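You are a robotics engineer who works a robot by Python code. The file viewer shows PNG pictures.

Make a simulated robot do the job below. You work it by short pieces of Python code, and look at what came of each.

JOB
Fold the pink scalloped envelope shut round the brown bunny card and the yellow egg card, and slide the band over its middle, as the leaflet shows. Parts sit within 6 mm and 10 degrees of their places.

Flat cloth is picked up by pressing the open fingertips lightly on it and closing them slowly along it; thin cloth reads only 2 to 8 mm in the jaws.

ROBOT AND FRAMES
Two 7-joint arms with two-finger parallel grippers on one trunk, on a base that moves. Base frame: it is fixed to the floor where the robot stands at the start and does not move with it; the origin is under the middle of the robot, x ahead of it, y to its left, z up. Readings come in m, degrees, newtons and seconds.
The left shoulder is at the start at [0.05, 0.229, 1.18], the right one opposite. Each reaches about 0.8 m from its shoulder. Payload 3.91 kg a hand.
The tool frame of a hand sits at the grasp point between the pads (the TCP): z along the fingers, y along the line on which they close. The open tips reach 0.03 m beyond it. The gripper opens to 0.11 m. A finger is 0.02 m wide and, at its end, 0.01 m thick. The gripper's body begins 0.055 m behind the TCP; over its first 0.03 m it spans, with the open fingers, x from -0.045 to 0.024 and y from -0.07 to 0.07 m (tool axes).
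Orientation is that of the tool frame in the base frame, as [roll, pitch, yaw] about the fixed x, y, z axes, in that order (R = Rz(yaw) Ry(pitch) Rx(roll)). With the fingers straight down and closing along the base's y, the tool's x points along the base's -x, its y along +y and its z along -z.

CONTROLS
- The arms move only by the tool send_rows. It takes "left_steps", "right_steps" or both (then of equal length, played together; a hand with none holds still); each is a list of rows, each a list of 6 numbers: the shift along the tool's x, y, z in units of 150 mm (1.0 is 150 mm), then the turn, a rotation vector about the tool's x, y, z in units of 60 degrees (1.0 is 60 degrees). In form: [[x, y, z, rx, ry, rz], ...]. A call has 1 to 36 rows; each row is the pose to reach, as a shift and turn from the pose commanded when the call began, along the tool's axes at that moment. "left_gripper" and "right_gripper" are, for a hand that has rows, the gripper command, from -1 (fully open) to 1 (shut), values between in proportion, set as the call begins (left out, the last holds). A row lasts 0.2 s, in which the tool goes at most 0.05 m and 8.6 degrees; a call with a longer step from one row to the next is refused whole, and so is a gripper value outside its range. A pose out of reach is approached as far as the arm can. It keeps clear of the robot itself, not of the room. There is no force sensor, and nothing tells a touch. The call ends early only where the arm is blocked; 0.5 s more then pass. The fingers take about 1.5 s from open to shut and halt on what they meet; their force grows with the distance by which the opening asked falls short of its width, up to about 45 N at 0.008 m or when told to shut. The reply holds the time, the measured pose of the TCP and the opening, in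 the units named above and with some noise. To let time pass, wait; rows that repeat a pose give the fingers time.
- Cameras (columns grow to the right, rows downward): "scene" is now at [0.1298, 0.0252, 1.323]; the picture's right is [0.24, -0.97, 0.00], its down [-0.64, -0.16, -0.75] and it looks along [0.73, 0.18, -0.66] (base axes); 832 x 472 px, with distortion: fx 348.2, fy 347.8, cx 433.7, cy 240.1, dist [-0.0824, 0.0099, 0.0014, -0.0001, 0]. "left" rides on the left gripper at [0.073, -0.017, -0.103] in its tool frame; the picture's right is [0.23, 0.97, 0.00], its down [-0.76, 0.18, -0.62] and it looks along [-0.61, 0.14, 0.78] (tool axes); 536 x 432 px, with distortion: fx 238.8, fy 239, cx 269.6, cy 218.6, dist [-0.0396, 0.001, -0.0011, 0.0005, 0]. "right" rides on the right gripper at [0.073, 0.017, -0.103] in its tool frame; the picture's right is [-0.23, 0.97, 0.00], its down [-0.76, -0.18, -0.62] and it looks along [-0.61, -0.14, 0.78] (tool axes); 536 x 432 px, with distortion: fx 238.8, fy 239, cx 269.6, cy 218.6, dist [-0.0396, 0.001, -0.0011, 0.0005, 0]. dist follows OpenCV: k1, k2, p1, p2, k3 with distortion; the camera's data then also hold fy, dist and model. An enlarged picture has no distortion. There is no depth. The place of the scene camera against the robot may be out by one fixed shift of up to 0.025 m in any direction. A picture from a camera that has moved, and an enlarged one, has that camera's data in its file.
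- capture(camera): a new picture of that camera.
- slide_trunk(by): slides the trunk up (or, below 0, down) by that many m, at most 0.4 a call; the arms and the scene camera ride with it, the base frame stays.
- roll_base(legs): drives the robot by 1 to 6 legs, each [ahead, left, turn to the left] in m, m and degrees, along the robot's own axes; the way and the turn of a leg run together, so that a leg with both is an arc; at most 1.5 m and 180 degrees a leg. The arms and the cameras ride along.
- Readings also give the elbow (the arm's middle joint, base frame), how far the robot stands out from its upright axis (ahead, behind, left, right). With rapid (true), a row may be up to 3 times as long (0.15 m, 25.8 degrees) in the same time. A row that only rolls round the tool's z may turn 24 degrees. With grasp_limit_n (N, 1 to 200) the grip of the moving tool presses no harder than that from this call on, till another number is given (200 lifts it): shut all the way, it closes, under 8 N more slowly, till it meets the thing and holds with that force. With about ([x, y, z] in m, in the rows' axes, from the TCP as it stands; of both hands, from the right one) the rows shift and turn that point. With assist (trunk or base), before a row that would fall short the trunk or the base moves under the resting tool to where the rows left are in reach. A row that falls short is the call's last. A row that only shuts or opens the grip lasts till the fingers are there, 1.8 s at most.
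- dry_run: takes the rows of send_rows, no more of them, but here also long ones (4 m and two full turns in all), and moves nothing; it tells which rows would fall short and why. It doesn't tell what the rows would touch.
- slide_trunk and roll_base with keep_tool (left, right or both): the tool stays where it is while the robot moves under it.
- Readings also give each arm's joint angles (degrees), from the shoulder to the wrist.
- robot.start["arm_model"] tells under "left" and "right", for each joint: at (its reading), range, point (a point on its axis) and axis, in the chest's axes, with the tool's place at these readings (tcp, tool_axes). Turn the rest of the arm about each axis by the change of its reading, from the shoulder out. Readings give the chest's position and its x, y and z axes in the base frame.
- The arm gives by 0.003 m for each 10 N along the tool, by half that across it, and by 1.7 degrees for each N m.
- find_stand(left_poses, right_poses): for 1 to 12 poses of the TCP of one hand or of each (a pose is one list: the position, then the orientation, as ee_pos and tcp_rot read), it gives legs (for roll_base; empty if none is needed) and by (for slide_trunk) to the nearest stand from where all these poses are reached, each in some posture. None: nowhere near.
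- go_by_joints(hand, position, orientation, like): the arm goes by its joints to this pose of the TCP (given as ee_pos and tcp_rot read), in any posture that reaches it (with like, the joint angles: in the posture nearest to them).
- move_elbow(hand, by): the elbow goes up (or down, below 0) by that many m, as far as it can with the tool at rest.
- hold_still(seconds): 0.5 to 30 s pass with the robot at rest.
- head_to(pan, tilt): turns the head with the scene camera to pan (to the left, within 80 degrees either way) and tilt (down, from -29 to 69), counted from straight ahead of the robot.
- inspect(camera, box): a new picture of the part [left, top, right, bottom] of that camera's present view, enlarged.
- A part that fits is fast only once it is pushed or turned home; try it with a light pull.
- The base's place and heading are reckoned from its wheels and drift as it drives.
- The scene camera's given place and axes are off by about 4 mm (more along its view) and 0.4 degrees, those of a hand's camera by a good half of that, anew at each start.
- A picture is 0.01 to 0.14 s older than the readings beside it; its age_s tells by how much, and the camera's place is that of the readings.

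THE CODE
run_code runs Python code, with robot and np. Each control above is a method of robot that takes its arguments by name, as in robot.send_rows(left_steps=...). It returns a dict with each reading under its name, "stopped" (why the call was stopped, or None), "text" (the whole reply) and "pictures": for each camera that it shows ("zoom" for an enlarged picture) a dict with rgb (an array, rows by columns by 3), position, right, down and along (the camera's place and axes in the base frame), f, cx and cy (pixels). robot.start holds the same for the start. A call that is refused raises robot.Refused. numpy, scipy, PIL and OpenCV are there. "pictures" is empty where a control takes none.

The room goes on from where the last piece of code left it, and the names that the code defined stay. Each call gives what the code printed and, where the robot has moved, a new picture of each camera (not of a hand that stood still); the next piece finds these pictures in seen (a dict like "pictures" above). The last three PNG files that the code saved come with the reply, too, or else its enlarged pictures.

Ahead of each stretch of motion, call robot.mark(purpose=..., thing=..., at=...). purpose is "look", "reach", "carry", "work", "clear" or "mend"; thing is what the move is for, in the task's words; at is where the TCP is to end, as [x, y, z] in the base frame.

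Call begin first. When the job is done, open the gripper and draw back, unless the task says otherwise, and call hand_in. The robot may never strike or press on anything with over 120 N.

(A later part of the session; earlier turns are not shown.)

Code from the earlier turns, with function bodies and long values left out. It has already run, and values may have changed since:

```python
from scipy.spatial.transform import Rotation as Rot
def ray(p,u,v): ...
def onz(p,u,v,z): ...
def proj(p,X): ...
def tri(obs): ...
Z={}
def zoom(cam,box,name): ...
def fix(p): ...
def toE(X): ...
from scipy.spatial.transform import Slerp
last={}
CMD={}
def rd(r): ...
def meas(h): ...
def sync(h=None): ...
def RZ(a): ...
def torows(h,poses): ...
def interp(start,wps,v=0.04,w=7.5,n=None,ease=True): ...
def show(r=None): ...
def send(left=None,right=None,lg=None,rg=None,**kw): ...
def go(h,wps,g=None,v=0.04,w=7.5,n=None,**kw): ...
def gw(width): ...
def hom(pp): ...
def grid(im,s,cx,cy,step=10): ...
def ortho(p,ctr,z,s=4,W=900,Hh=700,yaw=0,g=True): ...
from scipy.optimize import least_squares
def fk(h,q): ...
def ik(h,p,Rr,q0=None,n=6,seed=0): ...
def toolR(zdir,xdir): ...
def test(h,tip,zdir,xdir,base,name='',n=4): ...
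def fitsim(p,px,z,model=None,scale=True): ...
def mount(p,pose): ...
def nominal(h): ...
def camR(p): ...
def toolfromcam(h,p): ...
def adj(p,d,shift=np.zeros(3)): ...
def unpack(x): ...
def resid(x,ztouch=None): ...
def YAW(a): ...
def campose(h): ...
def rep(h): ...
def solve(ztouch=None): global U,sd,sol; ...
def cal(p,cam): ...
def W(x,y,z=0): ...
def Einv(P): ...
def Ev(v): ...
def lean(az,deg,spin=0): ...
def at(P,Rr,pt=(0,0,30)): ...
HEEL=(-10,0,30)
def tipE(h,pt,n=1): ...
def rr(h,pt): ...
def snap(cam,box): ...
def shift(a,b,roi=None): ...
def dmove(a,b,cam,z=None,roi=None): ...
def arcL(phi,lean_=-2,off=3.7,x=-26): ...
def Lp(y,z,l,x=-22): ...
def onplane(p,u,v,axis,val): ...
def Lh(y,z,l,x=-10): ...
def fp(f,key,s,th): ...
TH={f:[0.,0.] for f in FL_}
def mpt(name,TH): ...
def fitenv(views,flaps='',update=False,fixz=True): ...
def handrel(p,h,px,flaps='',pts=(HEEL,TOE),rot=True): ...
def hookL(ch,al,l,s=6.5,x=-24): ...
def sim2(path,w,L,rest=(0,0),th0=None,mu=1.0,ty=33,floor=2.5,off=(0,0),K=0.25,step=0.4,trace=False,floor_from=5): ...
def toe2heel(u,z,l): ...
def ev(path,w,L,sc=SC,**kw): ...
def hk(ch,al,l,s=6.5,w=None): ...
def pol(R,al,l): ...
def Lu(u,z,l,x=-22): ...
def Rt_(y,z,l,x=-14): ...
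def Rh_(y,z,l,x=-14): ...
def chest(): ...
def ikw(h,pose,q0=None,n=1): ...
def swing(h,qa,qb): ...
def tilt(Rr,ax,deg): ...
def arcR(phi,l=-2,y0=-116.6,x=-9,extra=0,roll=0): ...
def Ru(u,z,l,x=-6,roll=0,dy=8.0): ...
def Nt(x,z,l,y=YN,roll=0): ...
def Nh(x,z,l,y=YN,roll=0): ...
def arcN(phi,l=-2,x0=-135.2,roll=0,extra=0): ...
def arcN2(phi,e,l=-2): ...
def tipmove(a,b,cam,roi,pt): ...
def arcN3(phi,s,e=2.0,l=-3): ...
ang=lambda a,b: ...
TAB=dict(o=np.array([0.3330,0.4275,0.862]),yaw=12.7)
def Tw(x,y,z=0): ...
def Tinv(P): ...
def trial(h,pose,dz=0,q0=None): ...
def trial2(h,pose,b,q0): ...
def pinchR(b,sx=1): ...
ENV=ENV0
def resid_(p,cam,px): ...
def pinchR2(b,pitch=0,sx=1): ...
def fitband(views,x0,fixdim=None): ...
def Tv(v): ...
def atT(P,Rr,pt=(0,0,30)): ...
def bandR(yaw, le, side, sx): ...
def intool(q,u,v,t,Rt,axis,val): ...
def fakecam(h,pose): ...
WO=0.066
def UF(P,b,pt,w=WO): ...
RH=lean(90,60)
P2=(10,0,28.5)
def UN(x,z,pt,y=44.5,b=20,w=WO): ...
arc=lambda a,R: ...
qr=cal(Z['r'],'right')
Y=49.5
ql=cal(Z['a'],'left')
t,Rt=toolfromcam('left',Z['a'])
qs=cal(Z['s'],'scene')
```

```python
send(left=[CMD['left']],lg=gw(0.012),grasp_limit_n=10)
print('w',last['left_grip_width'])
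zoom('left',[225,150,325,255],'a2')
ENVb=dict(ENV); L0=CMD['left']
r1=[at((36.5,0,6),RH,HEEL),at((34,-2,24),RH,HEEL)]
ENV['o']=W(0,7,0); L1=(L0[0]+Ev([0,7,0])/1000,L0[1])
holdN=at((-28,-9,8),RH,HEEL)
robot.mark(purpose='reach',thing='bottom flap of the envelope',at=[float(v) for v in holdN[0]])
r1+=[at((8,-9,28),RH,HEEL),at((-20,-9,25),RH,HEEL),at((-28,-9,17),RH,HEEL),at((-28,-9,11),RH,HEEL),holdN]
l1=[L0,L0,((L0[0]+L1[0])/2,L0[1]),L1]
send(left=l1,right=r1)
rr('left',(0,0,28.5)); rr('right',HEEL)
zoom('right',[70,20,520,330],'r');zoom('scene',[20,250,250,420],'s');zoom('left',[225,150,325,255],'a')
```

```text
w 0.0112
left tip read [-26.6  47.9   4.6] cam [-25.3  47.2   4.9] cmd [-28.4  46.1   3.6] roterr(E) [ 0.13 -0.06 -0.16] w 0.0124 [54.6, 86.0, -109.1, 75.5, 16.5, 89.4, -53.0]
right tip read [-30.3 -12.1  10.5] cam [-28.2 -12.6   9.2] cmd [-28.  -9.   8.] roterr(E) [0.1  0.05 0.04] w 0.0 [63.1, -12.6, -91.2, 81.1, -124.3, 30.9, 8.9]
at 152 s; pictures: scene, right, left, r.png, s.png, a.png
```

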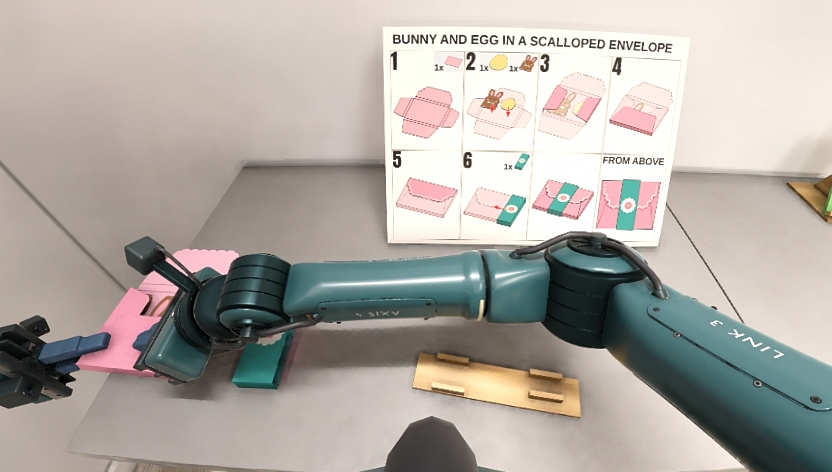

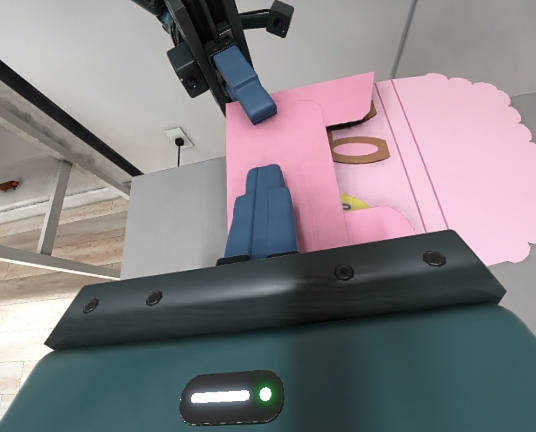

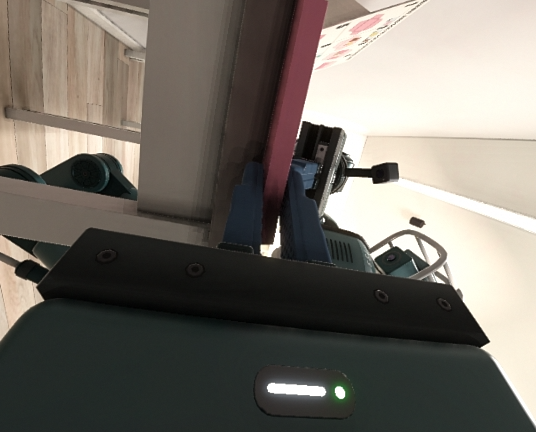

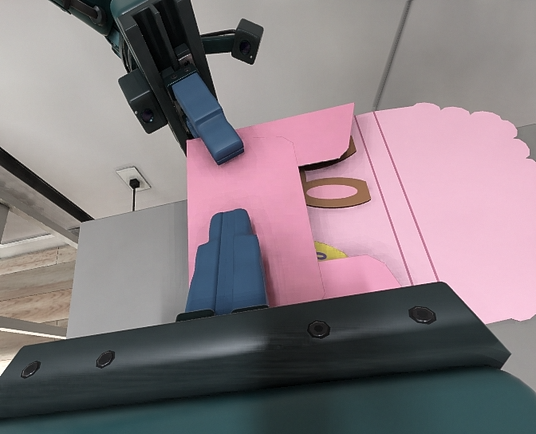

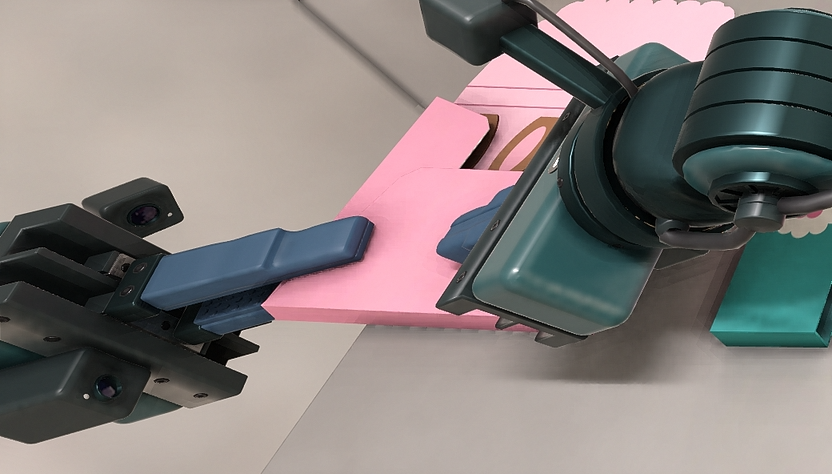

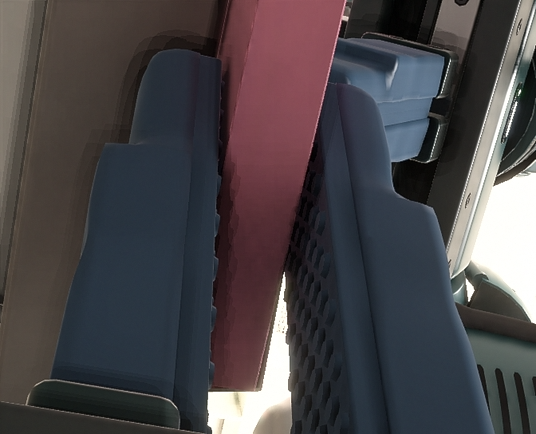

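```python
TH['N']=[92,90]; TH['L']=[88,90]; TH['R']=[88,90]
p=zoom('right',[215,55,415,215],'r2'); p=zoom('right',[300,150,470,280],'r3')
```

```text
at 152 s; pictures: r2.png, r3.png
```

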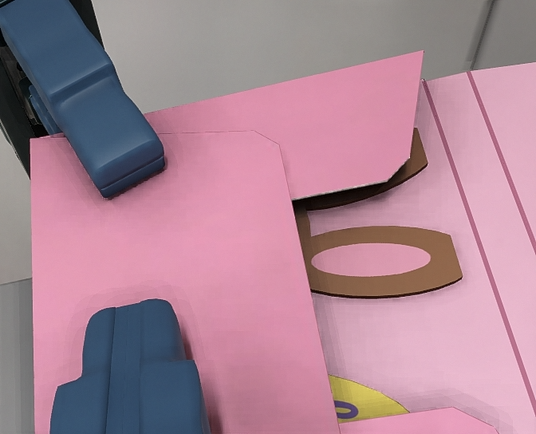

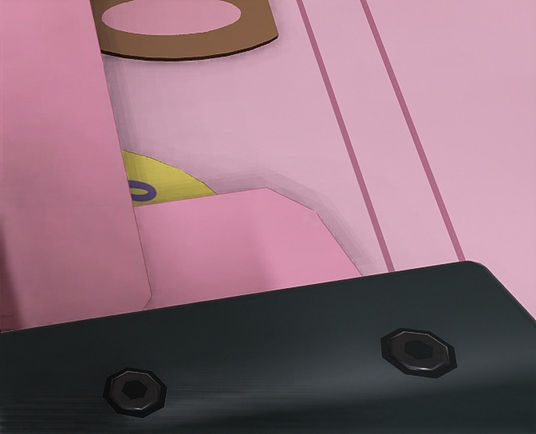

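```python
px2={'FL':(425,80),'Fo+':(469,72),'Lo+':(423,50),'L1+':(388,181),'L0+':(408,158),'N0+':(254,130),'N1+':(278,144),'No+':(30,139)}
px3={'R1+':(269,188),'R0+':(316,211),'N1-':(151,299)}
pxs={'NL':(275,320),'No+':(262,306),'N1+':(423,167),'Lo+':(437,97),'L1+':(490,122),'Fo+':(468,86)}
# both enlargements share one camera place
pr=Z['r2']; q3=Z['r3']
for k,uv in px3.items(): px2[k]=((uv[0]-q3['cx'])/q3['f']*pr['f']+pr['cx'],(uv[1]-q3['cy'])/q3['f']*pr['f']+pr['cy'])
x=fitenv([(Z['s'],'scene',pxs),(pr,'right',px2)],'LNR',update=True)
resid_(Z['s'],'scene',pxs); resid_(pr,'right',px2)
print(Tinv(ENV['o']), ENV['yaw']-TAB['yaw'])
for k in ('L1+','R1+','N1+'): print(k,np.round(mpt(k,TH),1))
```

```text
shift [-1.91 -3.1  -1.32] cams [ 1.7  1.1 -2.7 -1.7 -1.1 -1.4] rms 1.94 {'L': array([95.3, 83.7]), 'N': array([101.2,  79.5]), 'R': array([92.5, 89.4])} sd [1.3 1.6 0.9 0.9 2.4 2. ]
scene NL [-59.2  73.9   0. ] [-1.2  2.5 -0. ]
scene No+ [-56.9  73.1  11.5] [-1.6  1.4  0. ]
scene N1+ [14.5 50.9 10.7] [-0.3  1.8  0. ]
scene Lo+ [57.7 72.9 10.8] [-1.   2.3 -0. ]
scene L1+ [39.4 31.8 11.5] [ 2.3  3.4 -0. ]
scene Fo+ [72.4 73.3  0. ] [-0.4  2.   0. ]
right FL [59.2 73.9  0. ] [4.  2.5 0. ]
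right Fo+ [72.4 73.3  0. ] [3.  2.5 0. ]
right Lo+ [57.7 72.9 10.8] [ 2.5  2.9 -0. ]
right L1+ [39.4 31.8 11.5] [ 1.7  0.8 -0. ]
right L0+ [46.  37.2 11.4] [1.5 1.5 0. ]
right N0+ [ 8.8 57.3 10.7] [2.1 2.8 0. ]
right N1+ [14.5 50.9 10.7] [2.  2.4 0. ]
right No+ [-56.9  73.1  11.5] [2.1 1.9 0. ]
right R1+ [ 39.4 -32.4   9.4] [ 2.3  1.5 -0. ]
right R0+ [ 46.  -37.7   9.6] [2.5 1.  0. ]
right N1- [ 14.5 -50.9  10.7] [1.5 1.3 0. ]
[144.0748 -34.2603   0.    ] -1.861215419294446
L1+ [39.4 31.8 11.5]
R1+ [ 39.4 -32.4   9.4]
N1+ [14.5 50.9 10.7]
at 152 s; pictures: none, as the robot has not moved
```

```python
Q1=(-10,10,28.5); Q2=(-10,0,28.5); BF=26
def edge_ey(x): # table's left edge in the envelope's frame
    a=Einv(Tw(0,0)); b=Einv(Tw(300,0)); return a[1]+(b[1]-a[1])*(x-a[0])/(b[0]-a[0])
print(edge_ey(123),edge_ey(60),edge_ey(14))
OL=np.array([1.0,0.5,2.0])
def UQ(x,z,pt,gap=5.5): return UN(x,z,pt,edge_ey(x)+gap,BF)
LF0=UN(123,-14,Q1,76,BF)
L0=CMD['left']
wl=[(L0[0]+Ev([6,8,0])/1000,L0[1]),UN(50,44,Q1,66,23),UN(112,20,Q1,78,BF),LF0]
lp=interp(L0,wl,v=0.036)+[UN(123,-15,Q1,60,BF),UQ(123,-13,Q1)]
for a in lp: print(np.round(Einv(a[0]+a[1].apply([-.01,.033,.0285]))),np.round(Tinv(a[0]+a[1].apply([-.01,-.033,.0285]))))
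d=robot.dry_run(left_steps=torows('left',lp)); print(d['text'][:400])
```

```text
38.27533356686838 36.22810017323145 34.73329483819496
[-23.  54.  36.] [122.  21. -30.]
[ 9. 59. 34.] [155.  25. -32.]
[40. 64. 32.] [187.  29. -34.]
[71. 70. 23.] [217.  33. -43.]
[101.  76.  12.] [248.  38. -54.]
[118.  76. -12.] [264.  38. -78.]
[122.  75. -26.] [268.  37. -92.]
[122.  60. -27.] [268.  21. -93.]
[122.  43. -25.] [267.   5. -91.]
left hand would fall short: row 7 (row 7: the arm is stretched; short by 0.015 m and 0.0 degrees; another posture of the arm reaches the last pose; with assist the robot looks for a place from which the rows are in reach)
at 152 s; pictures: scene
```

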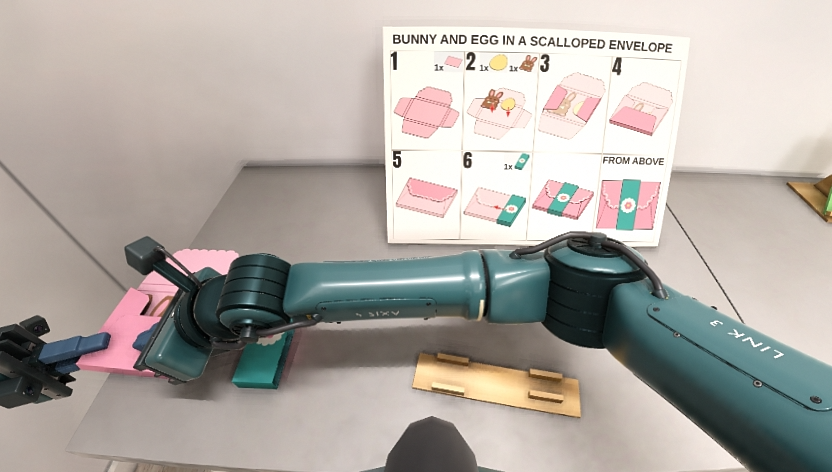

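```python
def UG(x,y,z,pt,b,pitch,w=WO): return at(np.array([x,y,z])-OL,pinchR2(b,pitch),(pt[0],w*500+pt[1],pt[2]))
for b,pt_ in [(30,10),(33,10),(33,14)]:
    wl=[(L0[0]+Ev([6,8,0])/1000,L0[1]),UG(50,66,44,Q1,25,4),UG(112,76,20,Q1,b-1,pt_-1),UG(122,75,-16,Q1,b,pt_)]
    lp=interp(L0,wl,v=0.036)+[UG(122,60,-17,Q1,b,pt_),UG(122,44,-16,Q1,b,pt_)]
    d=robot.dry_run(left_steps=torows('left',lp)); print(b,pt_,d['text'][:200]); print(trial('left',lp[-3]),trial('left',lp[-1]))
```

```text
30 10 every row is in reach
(array([ 35.,  60., -60.,  39.,  -9.,  85., -31.]), np.float64(0.0), array([-44.,  98., 135.])) (array([ 33.,  64., -63.,  51.,  -4.,  76., -33.]), np.float64(0.0), array([-59., 109., 146.]))
33 10 every row is in reach
(array([ 36.,  63., -67.,  45.,  -1.,  80., -34.]), np.float64(0.0), array([-54., 108., 148.])) (array([ 31.,  66., -62.,  56.,  -2.,  72., -34.]), np.float64(0.0), array([-70., 115., 151.]))
33 14 every row is in reach
(array([ 38.,  67., -72.,  49.,  -1.,  76., -33.]), np.float64(0.0), array([-59., 116., 163.])) (array([ 31.,  68., -61.,  59.,  -5.,  68., -31.]), np.float64(0.0), array([-76., 121., 161.]))
at 152 s; pictures: scene
```

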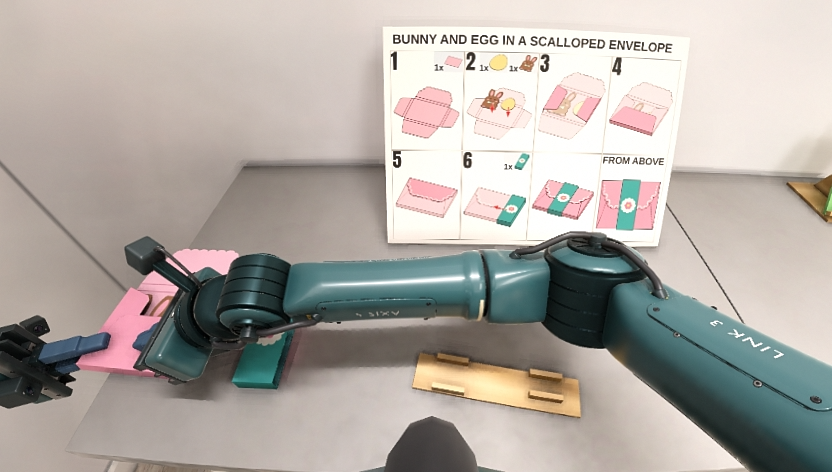

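```python
holdN=(CMD['right'][0]-np.array([0,0,0.0012]),CMD['right'][1])
b,pt_=30,10
wl=[(L0[0]+Ev([6,8,0])/1000,L0[1]),UG(50,66,44,Q1,25,4),UG(112,76,20,Q1,b-1,pt_-1),UG(122,75,-16,Q1,b,pt_)]
lp=interp(L0,wl,v=0.036)+[UG(122,60,-17,Q1,b,pt_),UG(122,44,-15,Q1,b,pt_)]
robot.mark(purpose='reach',thing='scalloped flap of the envelope',at=[float(v) for v in lp[-1][0]])
send(left=[L0,L0]+lp,right=[holdN],lg=gw(WO),grasp_limit_n=30)
rr('left',(-10,43,28.5)); rr('right',HEEL)
zoom('right',[200,20,536,300],'r');zoom('scene',[40,220,270,390],'s');zoom('left',[150,20,450,260],'a')
```

```text
left tip read [125.5  43.9 -15.2] cam [124.5  42.6 -12.9] cmd [121.   43.5 -17. ] roterr(E) [ 0.15 -0.26  0.06] w 0.0661 [54.6, 64.9, -101.3, 51.1, 16.5, 77.2, -42.1]
right tip read [-28.5 -10.    8.9] cam [-26.8 -10.3  10.2] cmd [-25.9  -6.5   6.8] roterr(E) [ 0.2   0.06 -0.06] w 0.0 [62.9, -12.6, -91.3, 81.0, -124.4, 30.7, 8.8]
at 155 s; pictures: scene, left, r.png, s.png, a.png
```

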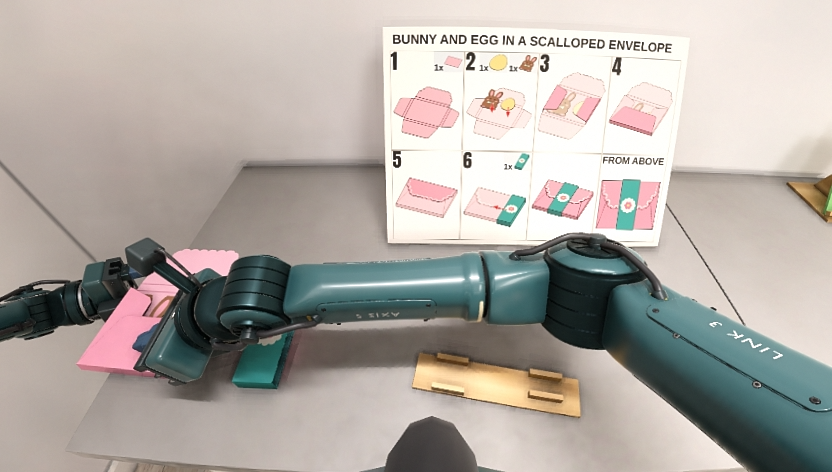

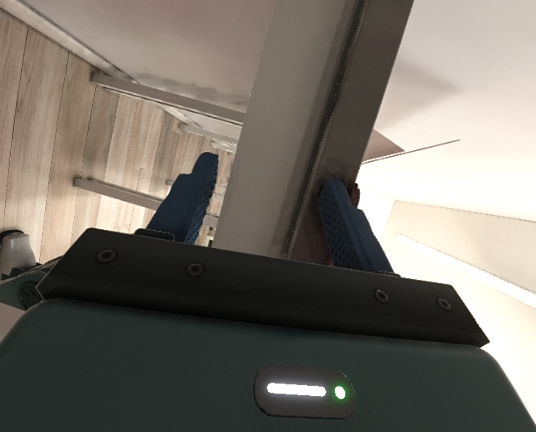

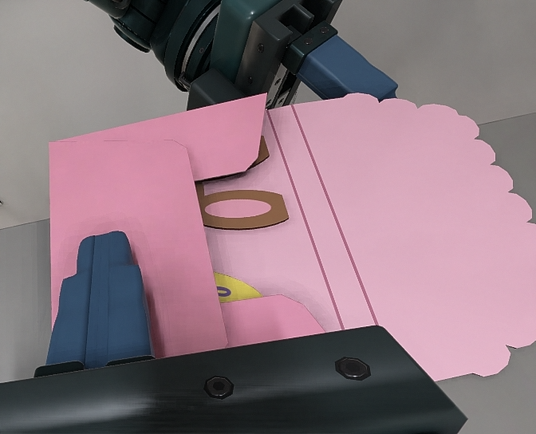

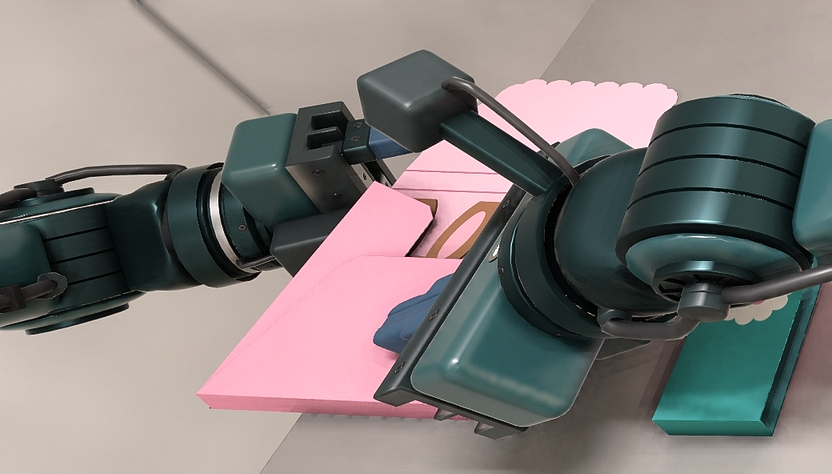

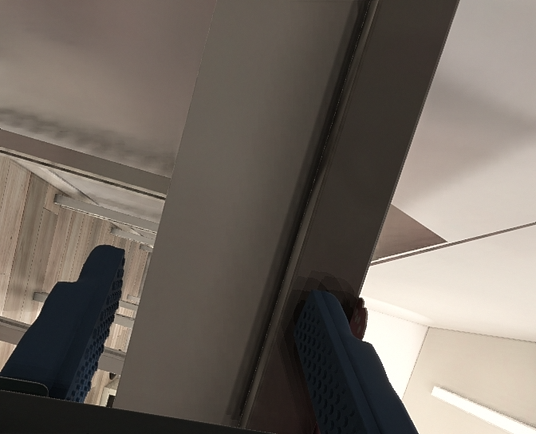

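```python
OL=np.array([3.0,0,2.5])
arcF=lambda a,R: (59.2+R*np.cos(np.radians(a)),R*np.sin(np.radians(a)))
def UA(a,R,b,p_,gap=5.5):
    x,z=arcF(a,R); return UG(x,edge_ey(x)+gap,z,Q1,b,p_)
robot.mark(purpose='work',thing='scalloped flap of the envelope',at=[float(v) for v in UG(14,40,39.5,Q2,26,0)[0]])
Z['r0']=Z['r']
send(left=[UA(-4,63,30,10),UA(7,62,29.5,8.5),UA(19,62,29,7),UA(31,62,28,5.5),UA(43,62,27,4)])
rr('left',(-10,43,28.5)); rr('right',HEEL)
zoom('right',[200,20,536,300],'r');zoom('scene',[40,220,270,390],'s');zoom('left',[150,20,450,260],'a')
```

```text
left tip read [104.5  45.5  42.5] cam [104.   44.1  43.9] cmd [101.5  43.2  39.8] roterr(E) [ 0.09  0.05 -0.04] w 0.0661 [59.0, 71.4, -102.0, 59.7, 16.8, 80.8, -40.3]
right tip read [-28.4 -10.    8.7] cam [-26.6 -10.3  10.1] cmd [-25.9  -6.5   6.8] roterr(E) [ 0.2   0.06 -0.06] w 0.0 [62.9, -12.6, -91.3, 80.9, -124.4, 30.6, 8.7]
at 157 s; pictures: scene, left, r.png, s.png, a.png
```

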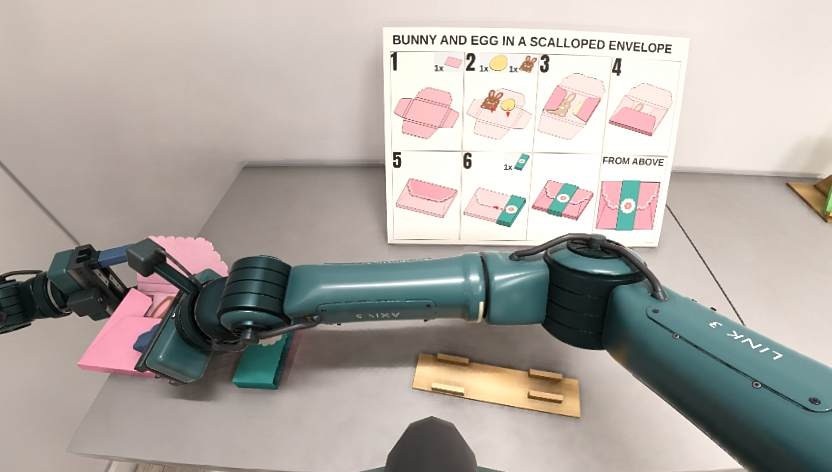

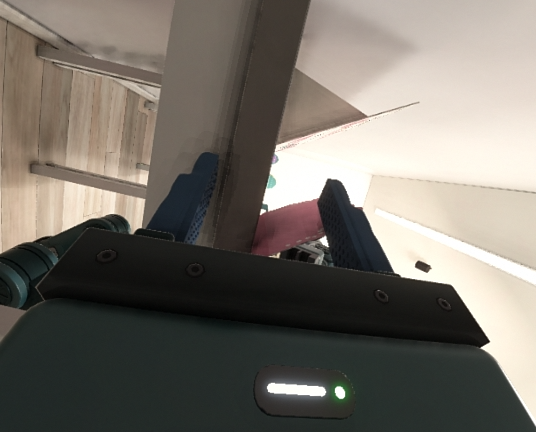

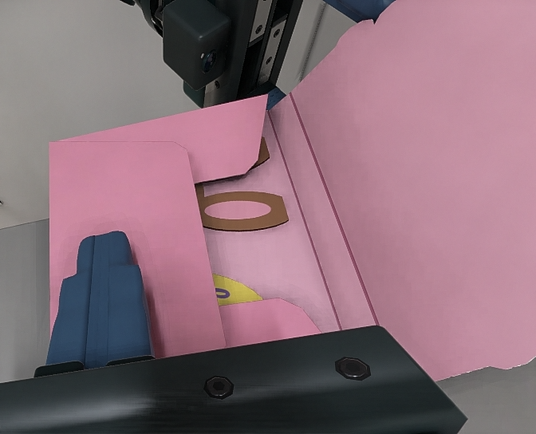

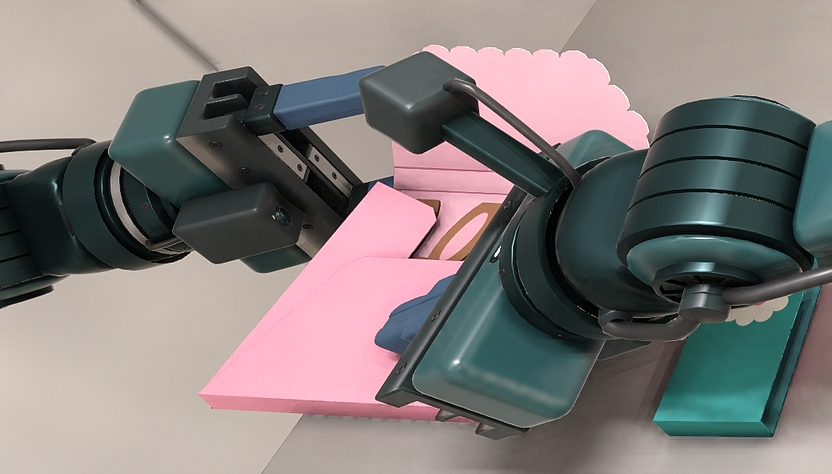

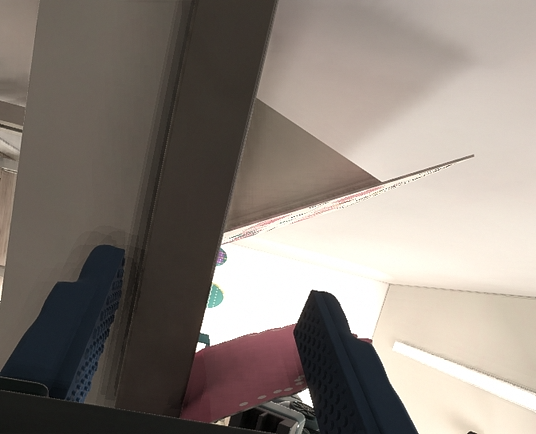

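```python
def UB(x,z,gap=5.0): return UG(x,edge_ey(x)+gap,z,Q2,26,0)
lp=[UA(55,62,26.5,2.5),UA(67,62,26,1),UA(79,62,26,0),UB(58,52.5),UB(46,51.5),UB(34,47.5),UB(23,43),UB(16,40)]
send(left=lp)
zoom('right',[150,0,536,300],'r0')
send(left=[CMD['left']],lg=gw(0.024),grasp_limit_n=12)
rr('left',(0,0,28.5)); rr('right',HEEL)
zoom('right',[200,20,536,300],'r');zoom('scene',[20,250,250,420],'s');zoom('left',[200,90,350,260],'a')
```

```text
left tip read [23.  45.2  4.7] cam [23.5 43.5  6.1] cmd [22.  44.2  4.5] roterr(E) [ 0.18 -0.36  0.06] w 0.026 [51.5, 82.9, -102.2, 74.6, 19.7, 83.2, -50.4]
right tip read [-26.  -11.2   8. ] cam [-25.7  -9.8   8.2] cmd [-25.9  -6.5   6.8] roterr(E) [0.1  0.05 0.04] w 0.0 [62.9, -12.6, -91.4, 80.9, -124.4, 30.7, 8.7]
at 162 s; pictures: scene, left, r.png, s.png, a.png
```

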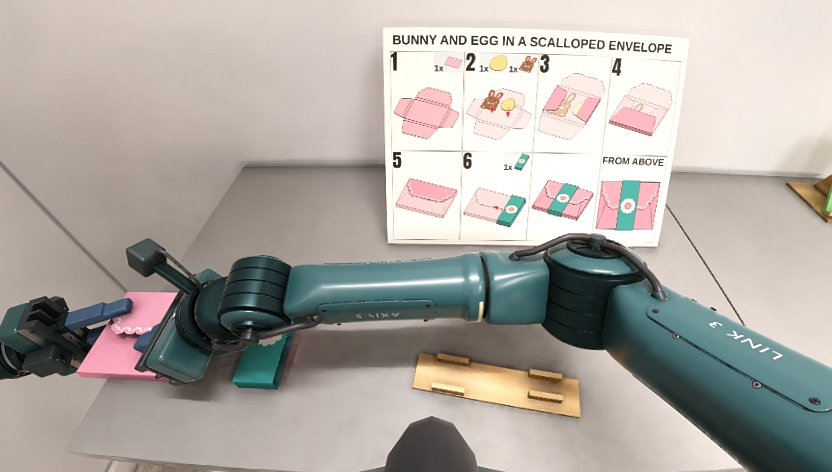

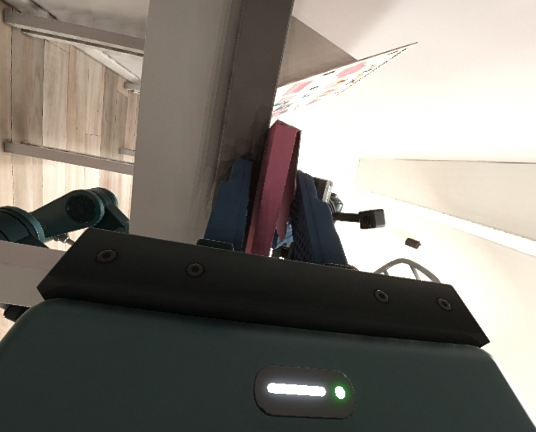

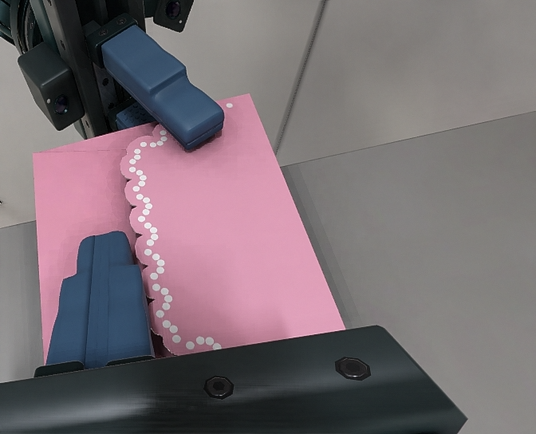

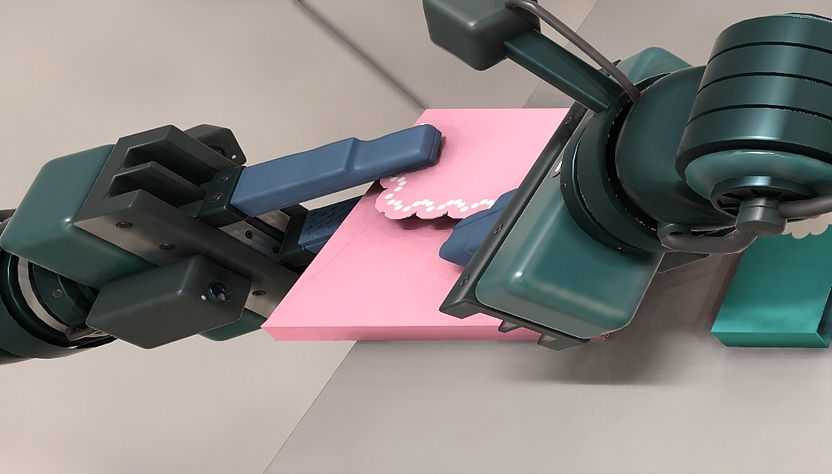

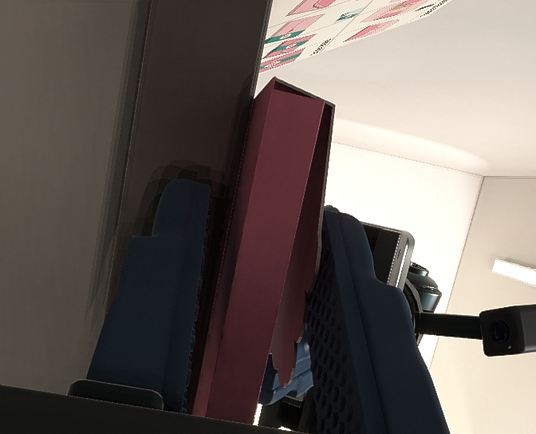

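```python
p=zoom('right',[250,140,350,270],'r2')
qs=cal(Z['s'],'scene'); qs['position']=qs['position']+Ev([1.0,0,0])/1000
qr=cal(Z['r'],'right'); ql=cal(Z['a'],'left')
for nm,uv,z in [('NL',(275,340),0),('No+',(262,327),11.7),('NR',(607,341),0),('Fo+',(424,109),13.5),('Fo mid',(562,109),13.5),('N mid',(520,341),0)]: print('scene',nm,np.round(Einv(onz(qs,*uv,0.862+z/1000)),1))
for nm,uv,z in [('No+',(33,153),11.7),('No mid',(44,364),11.7),('Fo+',(249,94),13.5),('Fo mid',(344,328),13.5),('scal',(121,165),23),('scal',(130,218),23),('scal',(136,250),23)]: print('right',nm,np.round(Einv(onz(qr,*uv,0.862+z/1000)),1))
t,Rt=toolfromcam('left',Z['a'])
for nm,uv,ey in [('FL',(274,77),74.5),('Fo+',(335,104),74),('Lo+',(323,102),73),('base edge',(206,416),74.5),('Lo',(253,418),73)]:
    X=onplane(ql,*uv,1,ey); print(nm,np.round(X,1),'tool',np.round(Rt.inv().apply(W(*X)-t)*1000,1))
```

```text
scene NL [-67.7  70.    0. ]
scene No+ [-66.3  67.4  11.7]
scene NR [-61.8 -80.1  -0. ]
scene Fo+ [48.5 74.6 13.5]
scene Fo mid [51.7  0.7 13.5]
scene N mid [-63.4 -40.8   0. ]
right No+ [-62.5  68.8  11.7]
right No mid [-57.6 -48.6  11.7]
right Fo+ [51.8 73.6 13.5]
right Fo mid [ 57.  -50.2  13.5]
right scal [-15.   36.6  23. ]
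right scal [-13.9   6.9  23. ]
right scal [-13.1  -9.1  23. ]
FL [54.2 74.5 -0.5] tool [41.1 -6.8 14.1]
Fo+ [52.1 74.  12. ] tool [39.1  5.6 13.6]
Lo+ [52.1 73.   9.8] tool [38.7  3.4 14.6]
base edge [-13.4  74.5  -1. ] tool [-19.5  -7.  -15.5]
Lo [-12.8  73.    9. ] tool [-19.6   3.  -13.9]
at 162 s; pictures: r2.png
```

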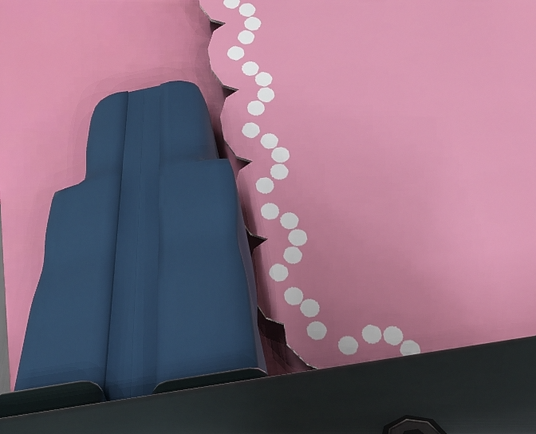

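```python
bpx={(-1,1,1):(711,331),(-1,-1,1):(817,332),(-1,1,0):(725,346),(-1,-1,0):(826,347)}
qs=cal(Z['s'],'scene')
for k,uv in bpx.items(): print(k,np.round(Tinv(onz(qs,*uv,0.8613+k[2]*0.0172)),1))
def leanT(deg,yaw=0):
    d=np.radians(deg); u=np.array([-np.sin(np.radians(yaw)),np.cos(np.radians(yaw)),0])
    return toolR(Tv(u*np.sin(d)+[0,0,-np.cos(d)]),Tv(u*np.cos(d)+[0,0,np.sin(d)]))
RP=leanT(50); HL=(-10,0,28.5)
hr=Tinv(CMD['right'][0]+CMD['right'][1].apply(np.array(HL)/1000)); print(hr)
sl=Slerp([0,1],Rot.concatenate([CMD['right'][1],RP]))
wr=[atT((hr[0]-3,hr[1]-6,hr[2]+14),CMD['right'][1],HL),atT((122,-90,42),sl(0.3),HL),atT((141,-200,42),RP,HL),atT((143,-226,26),RP,HL)]
rp=[CMD['right']]+interp(CMD['right'],wr,v=0.036)
robot.mark(purpose='work',thing='scalloped flap of the envelope',at=[float(v) for v in CMD['left'][0]])
send(left=[CMD['left']]*3,right=rp[:3],lg=gw(0.0105),grasp_limit_n=8)
print('w',last['left_grip_width'])
zoom('left',[215,100,325,260],'a');zoom('right',[130,0,480,280],'r');zoom('scene',[20,250,250,420],'s')
```

```text
(-1, 1, 1) [  77.4 -167.2   16.5]
(-1, -1, 1) [  77.5 -213.5   16.5]
(-1, 1, 0) [  77.3 -166.1   -0.7]
(-1, -1, 0) [  77.4 -211.7   -0.7]
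[117.9267 -41.2163   7.55  ]
w 0.0117
at 164 s; pictures: scene, right, left, a.png, r.png, s.png
```

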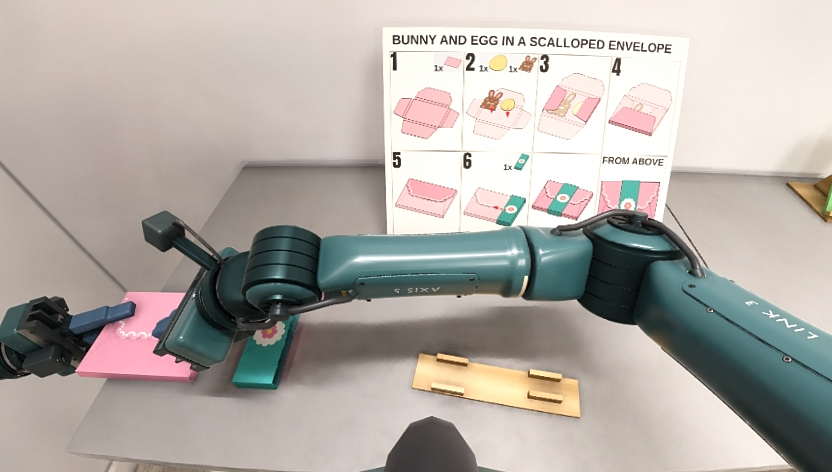

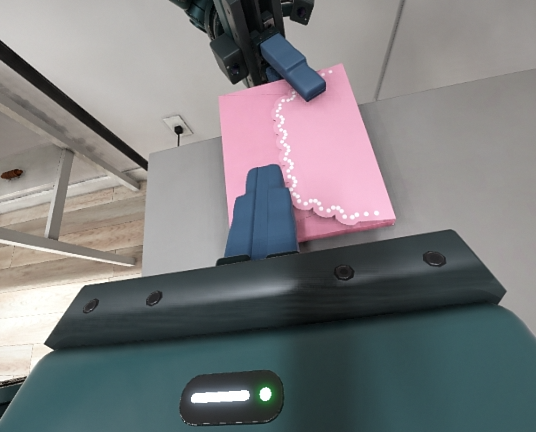

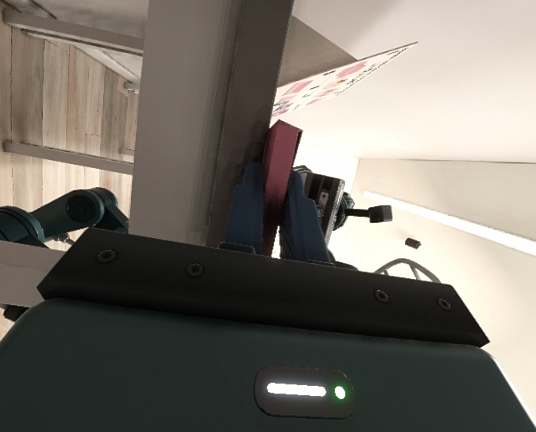

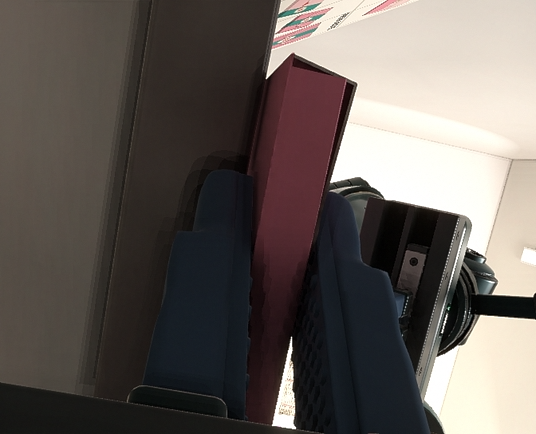

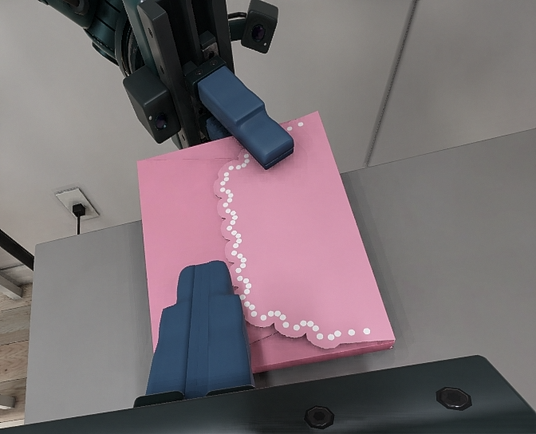

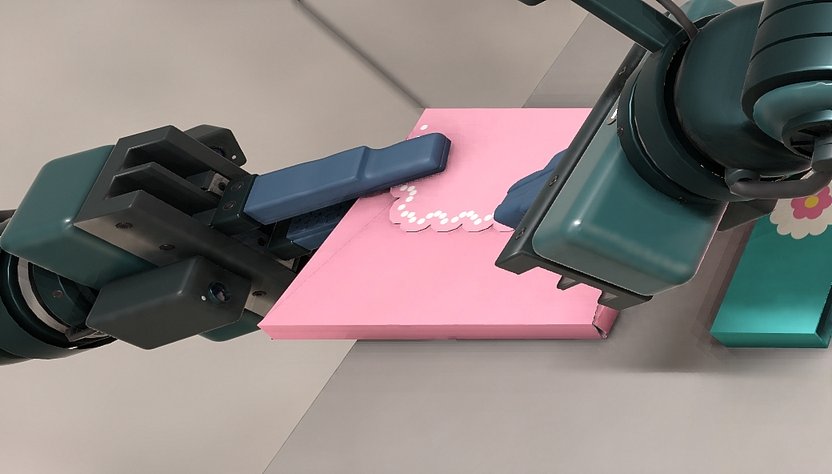

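```python
def cpt(k,g):
    # closed envelope's outer corners; g = near height, near inset, far height, far inset; z=0 is the underside
    hx=59.5
    s=1 if k[-1] in 'L+' else -1
    if k[:2]=='No': return np.array([-hx+g[1],s*73.3,g[0]])
    if k[:2]=='Fo': return np.array([hx-g[3],s*73.3,g[2]])
    return np.array([hx*(1 if k[0]=='F' else -1),s*73.5,0])
def fitclosed(views,x0,sig=1.2,pr=True):
    nv=len(views)
    def f(x):
        Rr=Rot.from_euler('xyz',x[3:6],degrees=True); out=[]
        for j,(p,cam,px) in enumerate(views):
            q=cal(p,cam); q['position']=q['position']+Tv(x[10+3*j:13+3*j])/1000
            X=np.array([Tw(*(Rr.apply(cpt(k,x[6:10]))+x[:3])) for k in px]); dist=np.linalg.norm(X-q['position'],axis=1)[:,None]
            out.append(((proj(q,X)-np.array(list(px.values())))*dist/q['f']/0.0003).ravel()); out.append(x[10+3*j:13+3*j]/sig)
        out.append((x[6:10]-[12.3,2,13.5,2])/[.7,1.5,.7,1.5])
        return np.concatenate(out)
    s=least_squares(f,np.r_[x0,12.3,2,13.5,2,np.zeros(3*nv)]); sd=np.sqrt(np.diag(np.linalg.pinv(s.jac.T@s.jac)))
    if pr: print('pose',np.round(s.x[:6],2),'g',np.round(s.x[6:10],2),'cams',np.round(s.x[10:],1),'rms',round(float(np.sqrt(np.mean(s.fun**2))),2),'sd',np.round(sd[:10],2))
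    return s.x
V3=[(Z['r'],'right',{'No+':(137.5,161),'Fo+':(318.5,111.5),'Fo-':(395.5,340.5),'FR':(393,349)}),(Z['s'],'scene',{'NL':(272,339),'No+':(257,325),'No-':(592,324),'NR':(602,339),'Fo+':(425,108)}),(Z['a'],'left',{'FL':(293,54),'Fo+':(357,83)})]
XE=fitclosed(V3,[139,-36,0,0,0,0])
t,Rt=toolfromcam('left',Z['a']); print('tcp cam',np.round(Tinv(t),1),'cmd',np.round(Tinv(CMD['left'][0]),1))
ql=cal(Z['a'],'left')
for nm,uv in [('FL',(293,54)),('Fo+',(357,83))]:
    o,d=ray(ql,*uv); n=Tv([0,1,0]); y=XE[1]+73.5+59*np.sin(np.radians(XE[5])); X=o+d*((y/1000-(o-TAB['o'])@n)/(d@n)); print(nm,np.round(Tinv(X),1),np.round(Rt.inv().apply(X-t)*1000,2))
for uv in [(279,0),(266,78)]:
    o,d=ray(ql,*uv); X=o+d*((0-(o-TAB['o'])@n)/(d@n)); print('edge',np.round(Tinv(X),1))
```

```text
pose [139.86 -37.11   1.5    0.39   0.64   0.81] g [10.84  2.12 12.69  2.35] cams [-0.4  0.2 -0.2  2.7 -0.3 -0.7 -2.3  0.1  1. ] rms 0.82 sd [0.71 0.97 0.86 0.18 0.21 0.07 0.24 0.17 0.33 0.22]
tcp cam [157.   34.3   6.1] cmd [155.8  35.2   4.5]
FL [200.7  37.2   0.5] [40.97 -5.87 15.22]
Fo+ [198.4  37.2  12.8] [38.96  6.46 14.3 ]
edge [217.4  -0.   -1.1]
edge [200.5  -0.   -0.7]
at 164 s; pictures: none, as the robot has not moved
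```

```python
EP0=(Tw(XE[0],XE[1],1.2),RZ(TAB['yaw']+XE[5])); LP0=CMD['left']
relp=EP0[1].inv().apply(LP0[0]-EP0[0]); relR=EP0[1].inv()*LP0[1]
def envat(x,y,z,yaw,rx=0,ry=0):
    Rr=RZ(TAB['yaw'])*Rot.from_euler('xyz',[rx,ry,yaw],degrees=True); return (Tw(x,y,z)+Rr.apply(relp),Rr*relR)
OUT=envat(135.5,85,2.7,4.5)
hr=Tinv(CMD['right'][0]+CMD['right'][1].apply(np.array(HL)/1000)); print(hr)
sl=Slerp([0,1],Rot.concatenate([CMD['right'][1],RP]))
rp1=interp(CMD['right'],[atT((126,-105,42),sl(0.3),HL),atT((141,-200,42),RP,HL),atT((142.5,-224,28),RP,HL),atT((142.5,-226,10),RP,HL)],v=0.03)
rp2=interp(rp1[-1],[atT((142.5,-214,7),RP,HL),atT((142.5,-56,7),RP,HL)],v=0.02)
lp=interp(CMD['left'],[envat(139,-20,2.7,1.3),OUT],v=0.018)
print(len(lp),len(rp1),len(rp2))
n=len(rp1)+len(rp2)
d=robot.dry_run(left_steps=torows('left',lp+[lp[-1]]*(n+2-len(lp))),right_steps=torows('right',rp1+rp2+[atT((142.5,-56,24),leanT(54),HL),atT((142.5,-38,16),leanT(55),HL)])); print(d['text'][:400])
print(trial('left',OUT),trial('right',rp2[-1]))
```

```text
[120.4112 -80.3859  37.4012]
8 7 10
every row is in reach
(array([ 17.,  71., -48.,  37.,   2., 106., -34.]), np.float64(0.0), array([-104.,  126.,  162.])) (array([  69.,  -15.,  -91.,   75., -112.,   39.,    2.]), np.float64(0.0), array([ 131., -517.,  166.]))
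at 164 s; pictures: scene
```

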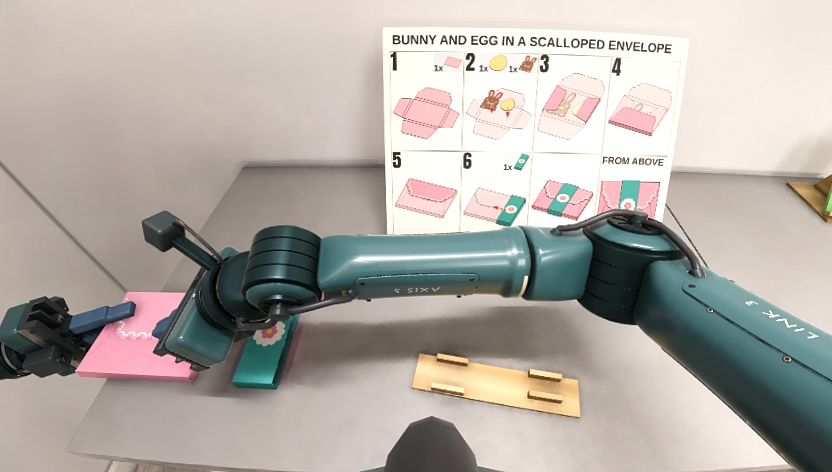

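```python
robot.mark(purpose='reach',thing='band',at=[float(v) for v in rp1[-1][0]])
send(left=lp,right=rp1,rg=gw(0.100))
print(last['left_grip_width'],last['right_grip_width'],last['left_joint angles'],last['right_joint angles'])
t,Rt=meas('right'); print(np.round(Tinv(t+Rt.apply(np.array(HL)/1000)),1))
zoom('right',[60,20,480,290],'r');zoom('scene',[0,250,330,440],'s');zoom('left',[215,100,325,260],'a')
```

```text
0.0117 0.1003 [46.6, 72.1, -105.1, 34.8, 29.0, 109.5, -43.1] [69.9, 17.7, -91.1, 110.5, -115.2, 40.1, 5.8]
[ 141.6 -230.7   11.5]
at 166 s; pictures: scene, right, left, r.png, s.png, a.png
```

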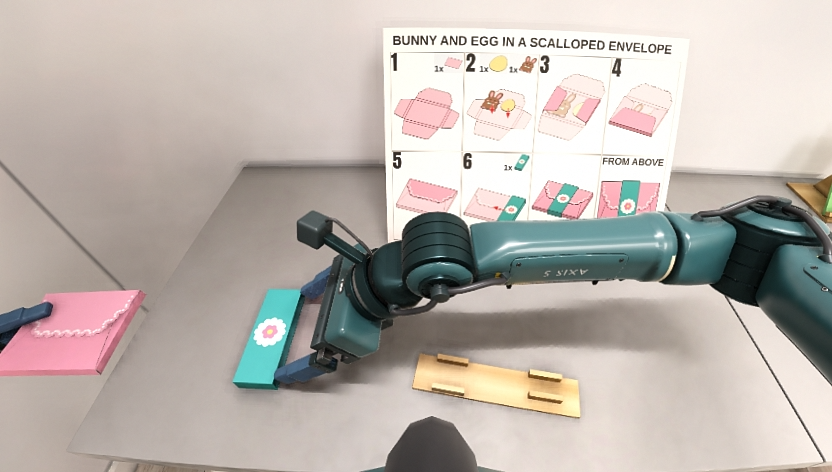

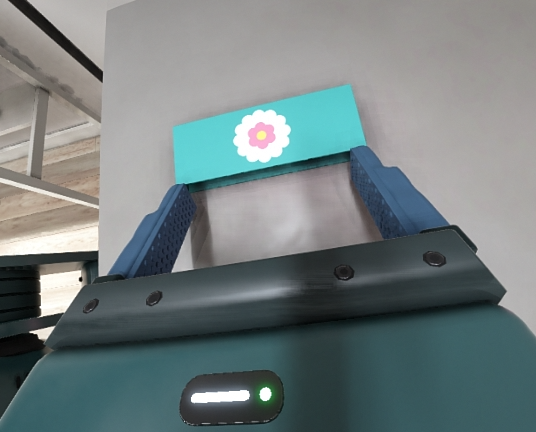

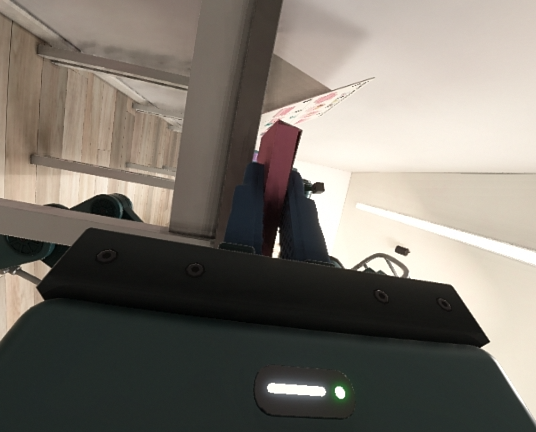

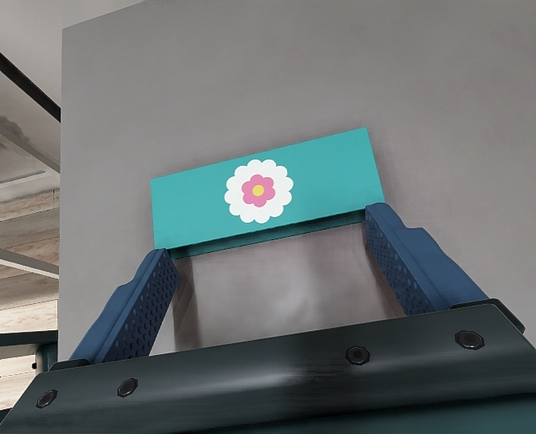

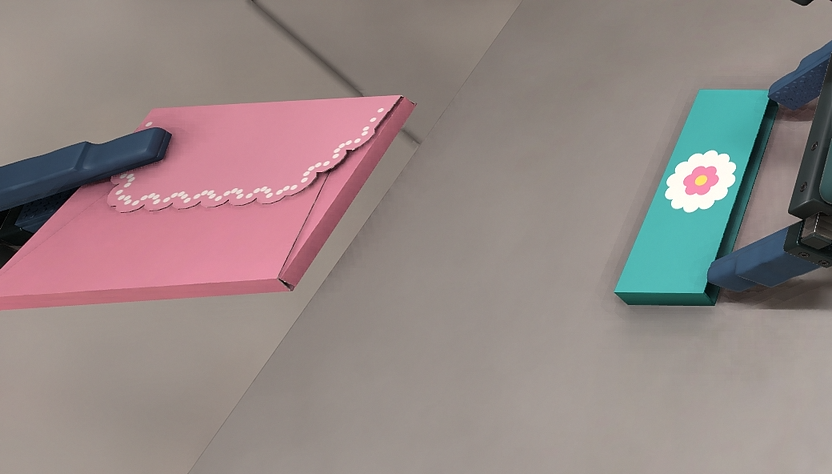

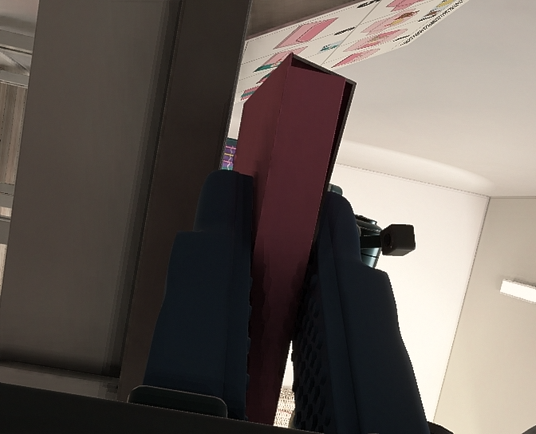

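```python
qr=cal(Z['r'],'right'); t,Rt=toolfromcam('right',Z['r'])
print('flower',np.round(Tinv(onz(qr,258,190,0.862+0.0166)),1),'heel cam',np.round(Tinv(t+Rt.apply(np.array(HL)/1000)),1))
for uv in [(151,180),(366,127),(155,249)]: print(np.round(Tinv(onz(qr,*uv,0.862+0.0166)),1))
robot.mark(purpose='carry',thing='band',at=[float(v) for v in rp2[-1][0]])
rp2=[atT((142.5,-218,7),RP,HL),atT((142.5,-211,7),RP,HL)]
rp2+=interp(rp2[-1],[atT((142.5,-57,7),RP,HL)],v=0.02)
send(right=rp2)
t,Rt=meas('right'); print(np.round(Tinv(t+Rt.apply(np.array(HL)/1000)),1),last['right_joint angles'])
zoom('right',[130,20,400,230],'r');zoom('scene',[40,270,240,400],'s');zoom('left',[235,115,305,185],'a')
```

```text
flower [ 142.7 -191.4   16.6] heel cam [ 142.2 -230.6   10.3]
[  80.9 -169.7   16.6]
[ 205.3 -169.    16.6]
[  80.5 -213.    16.6]
[143.2 -61.    8.2] [69.2, -14.0, -90.6, 77.0, -112.8, 39.7, 2.7]
at 169 s; pictures: scene, right, r.png, s.png, a.png
```

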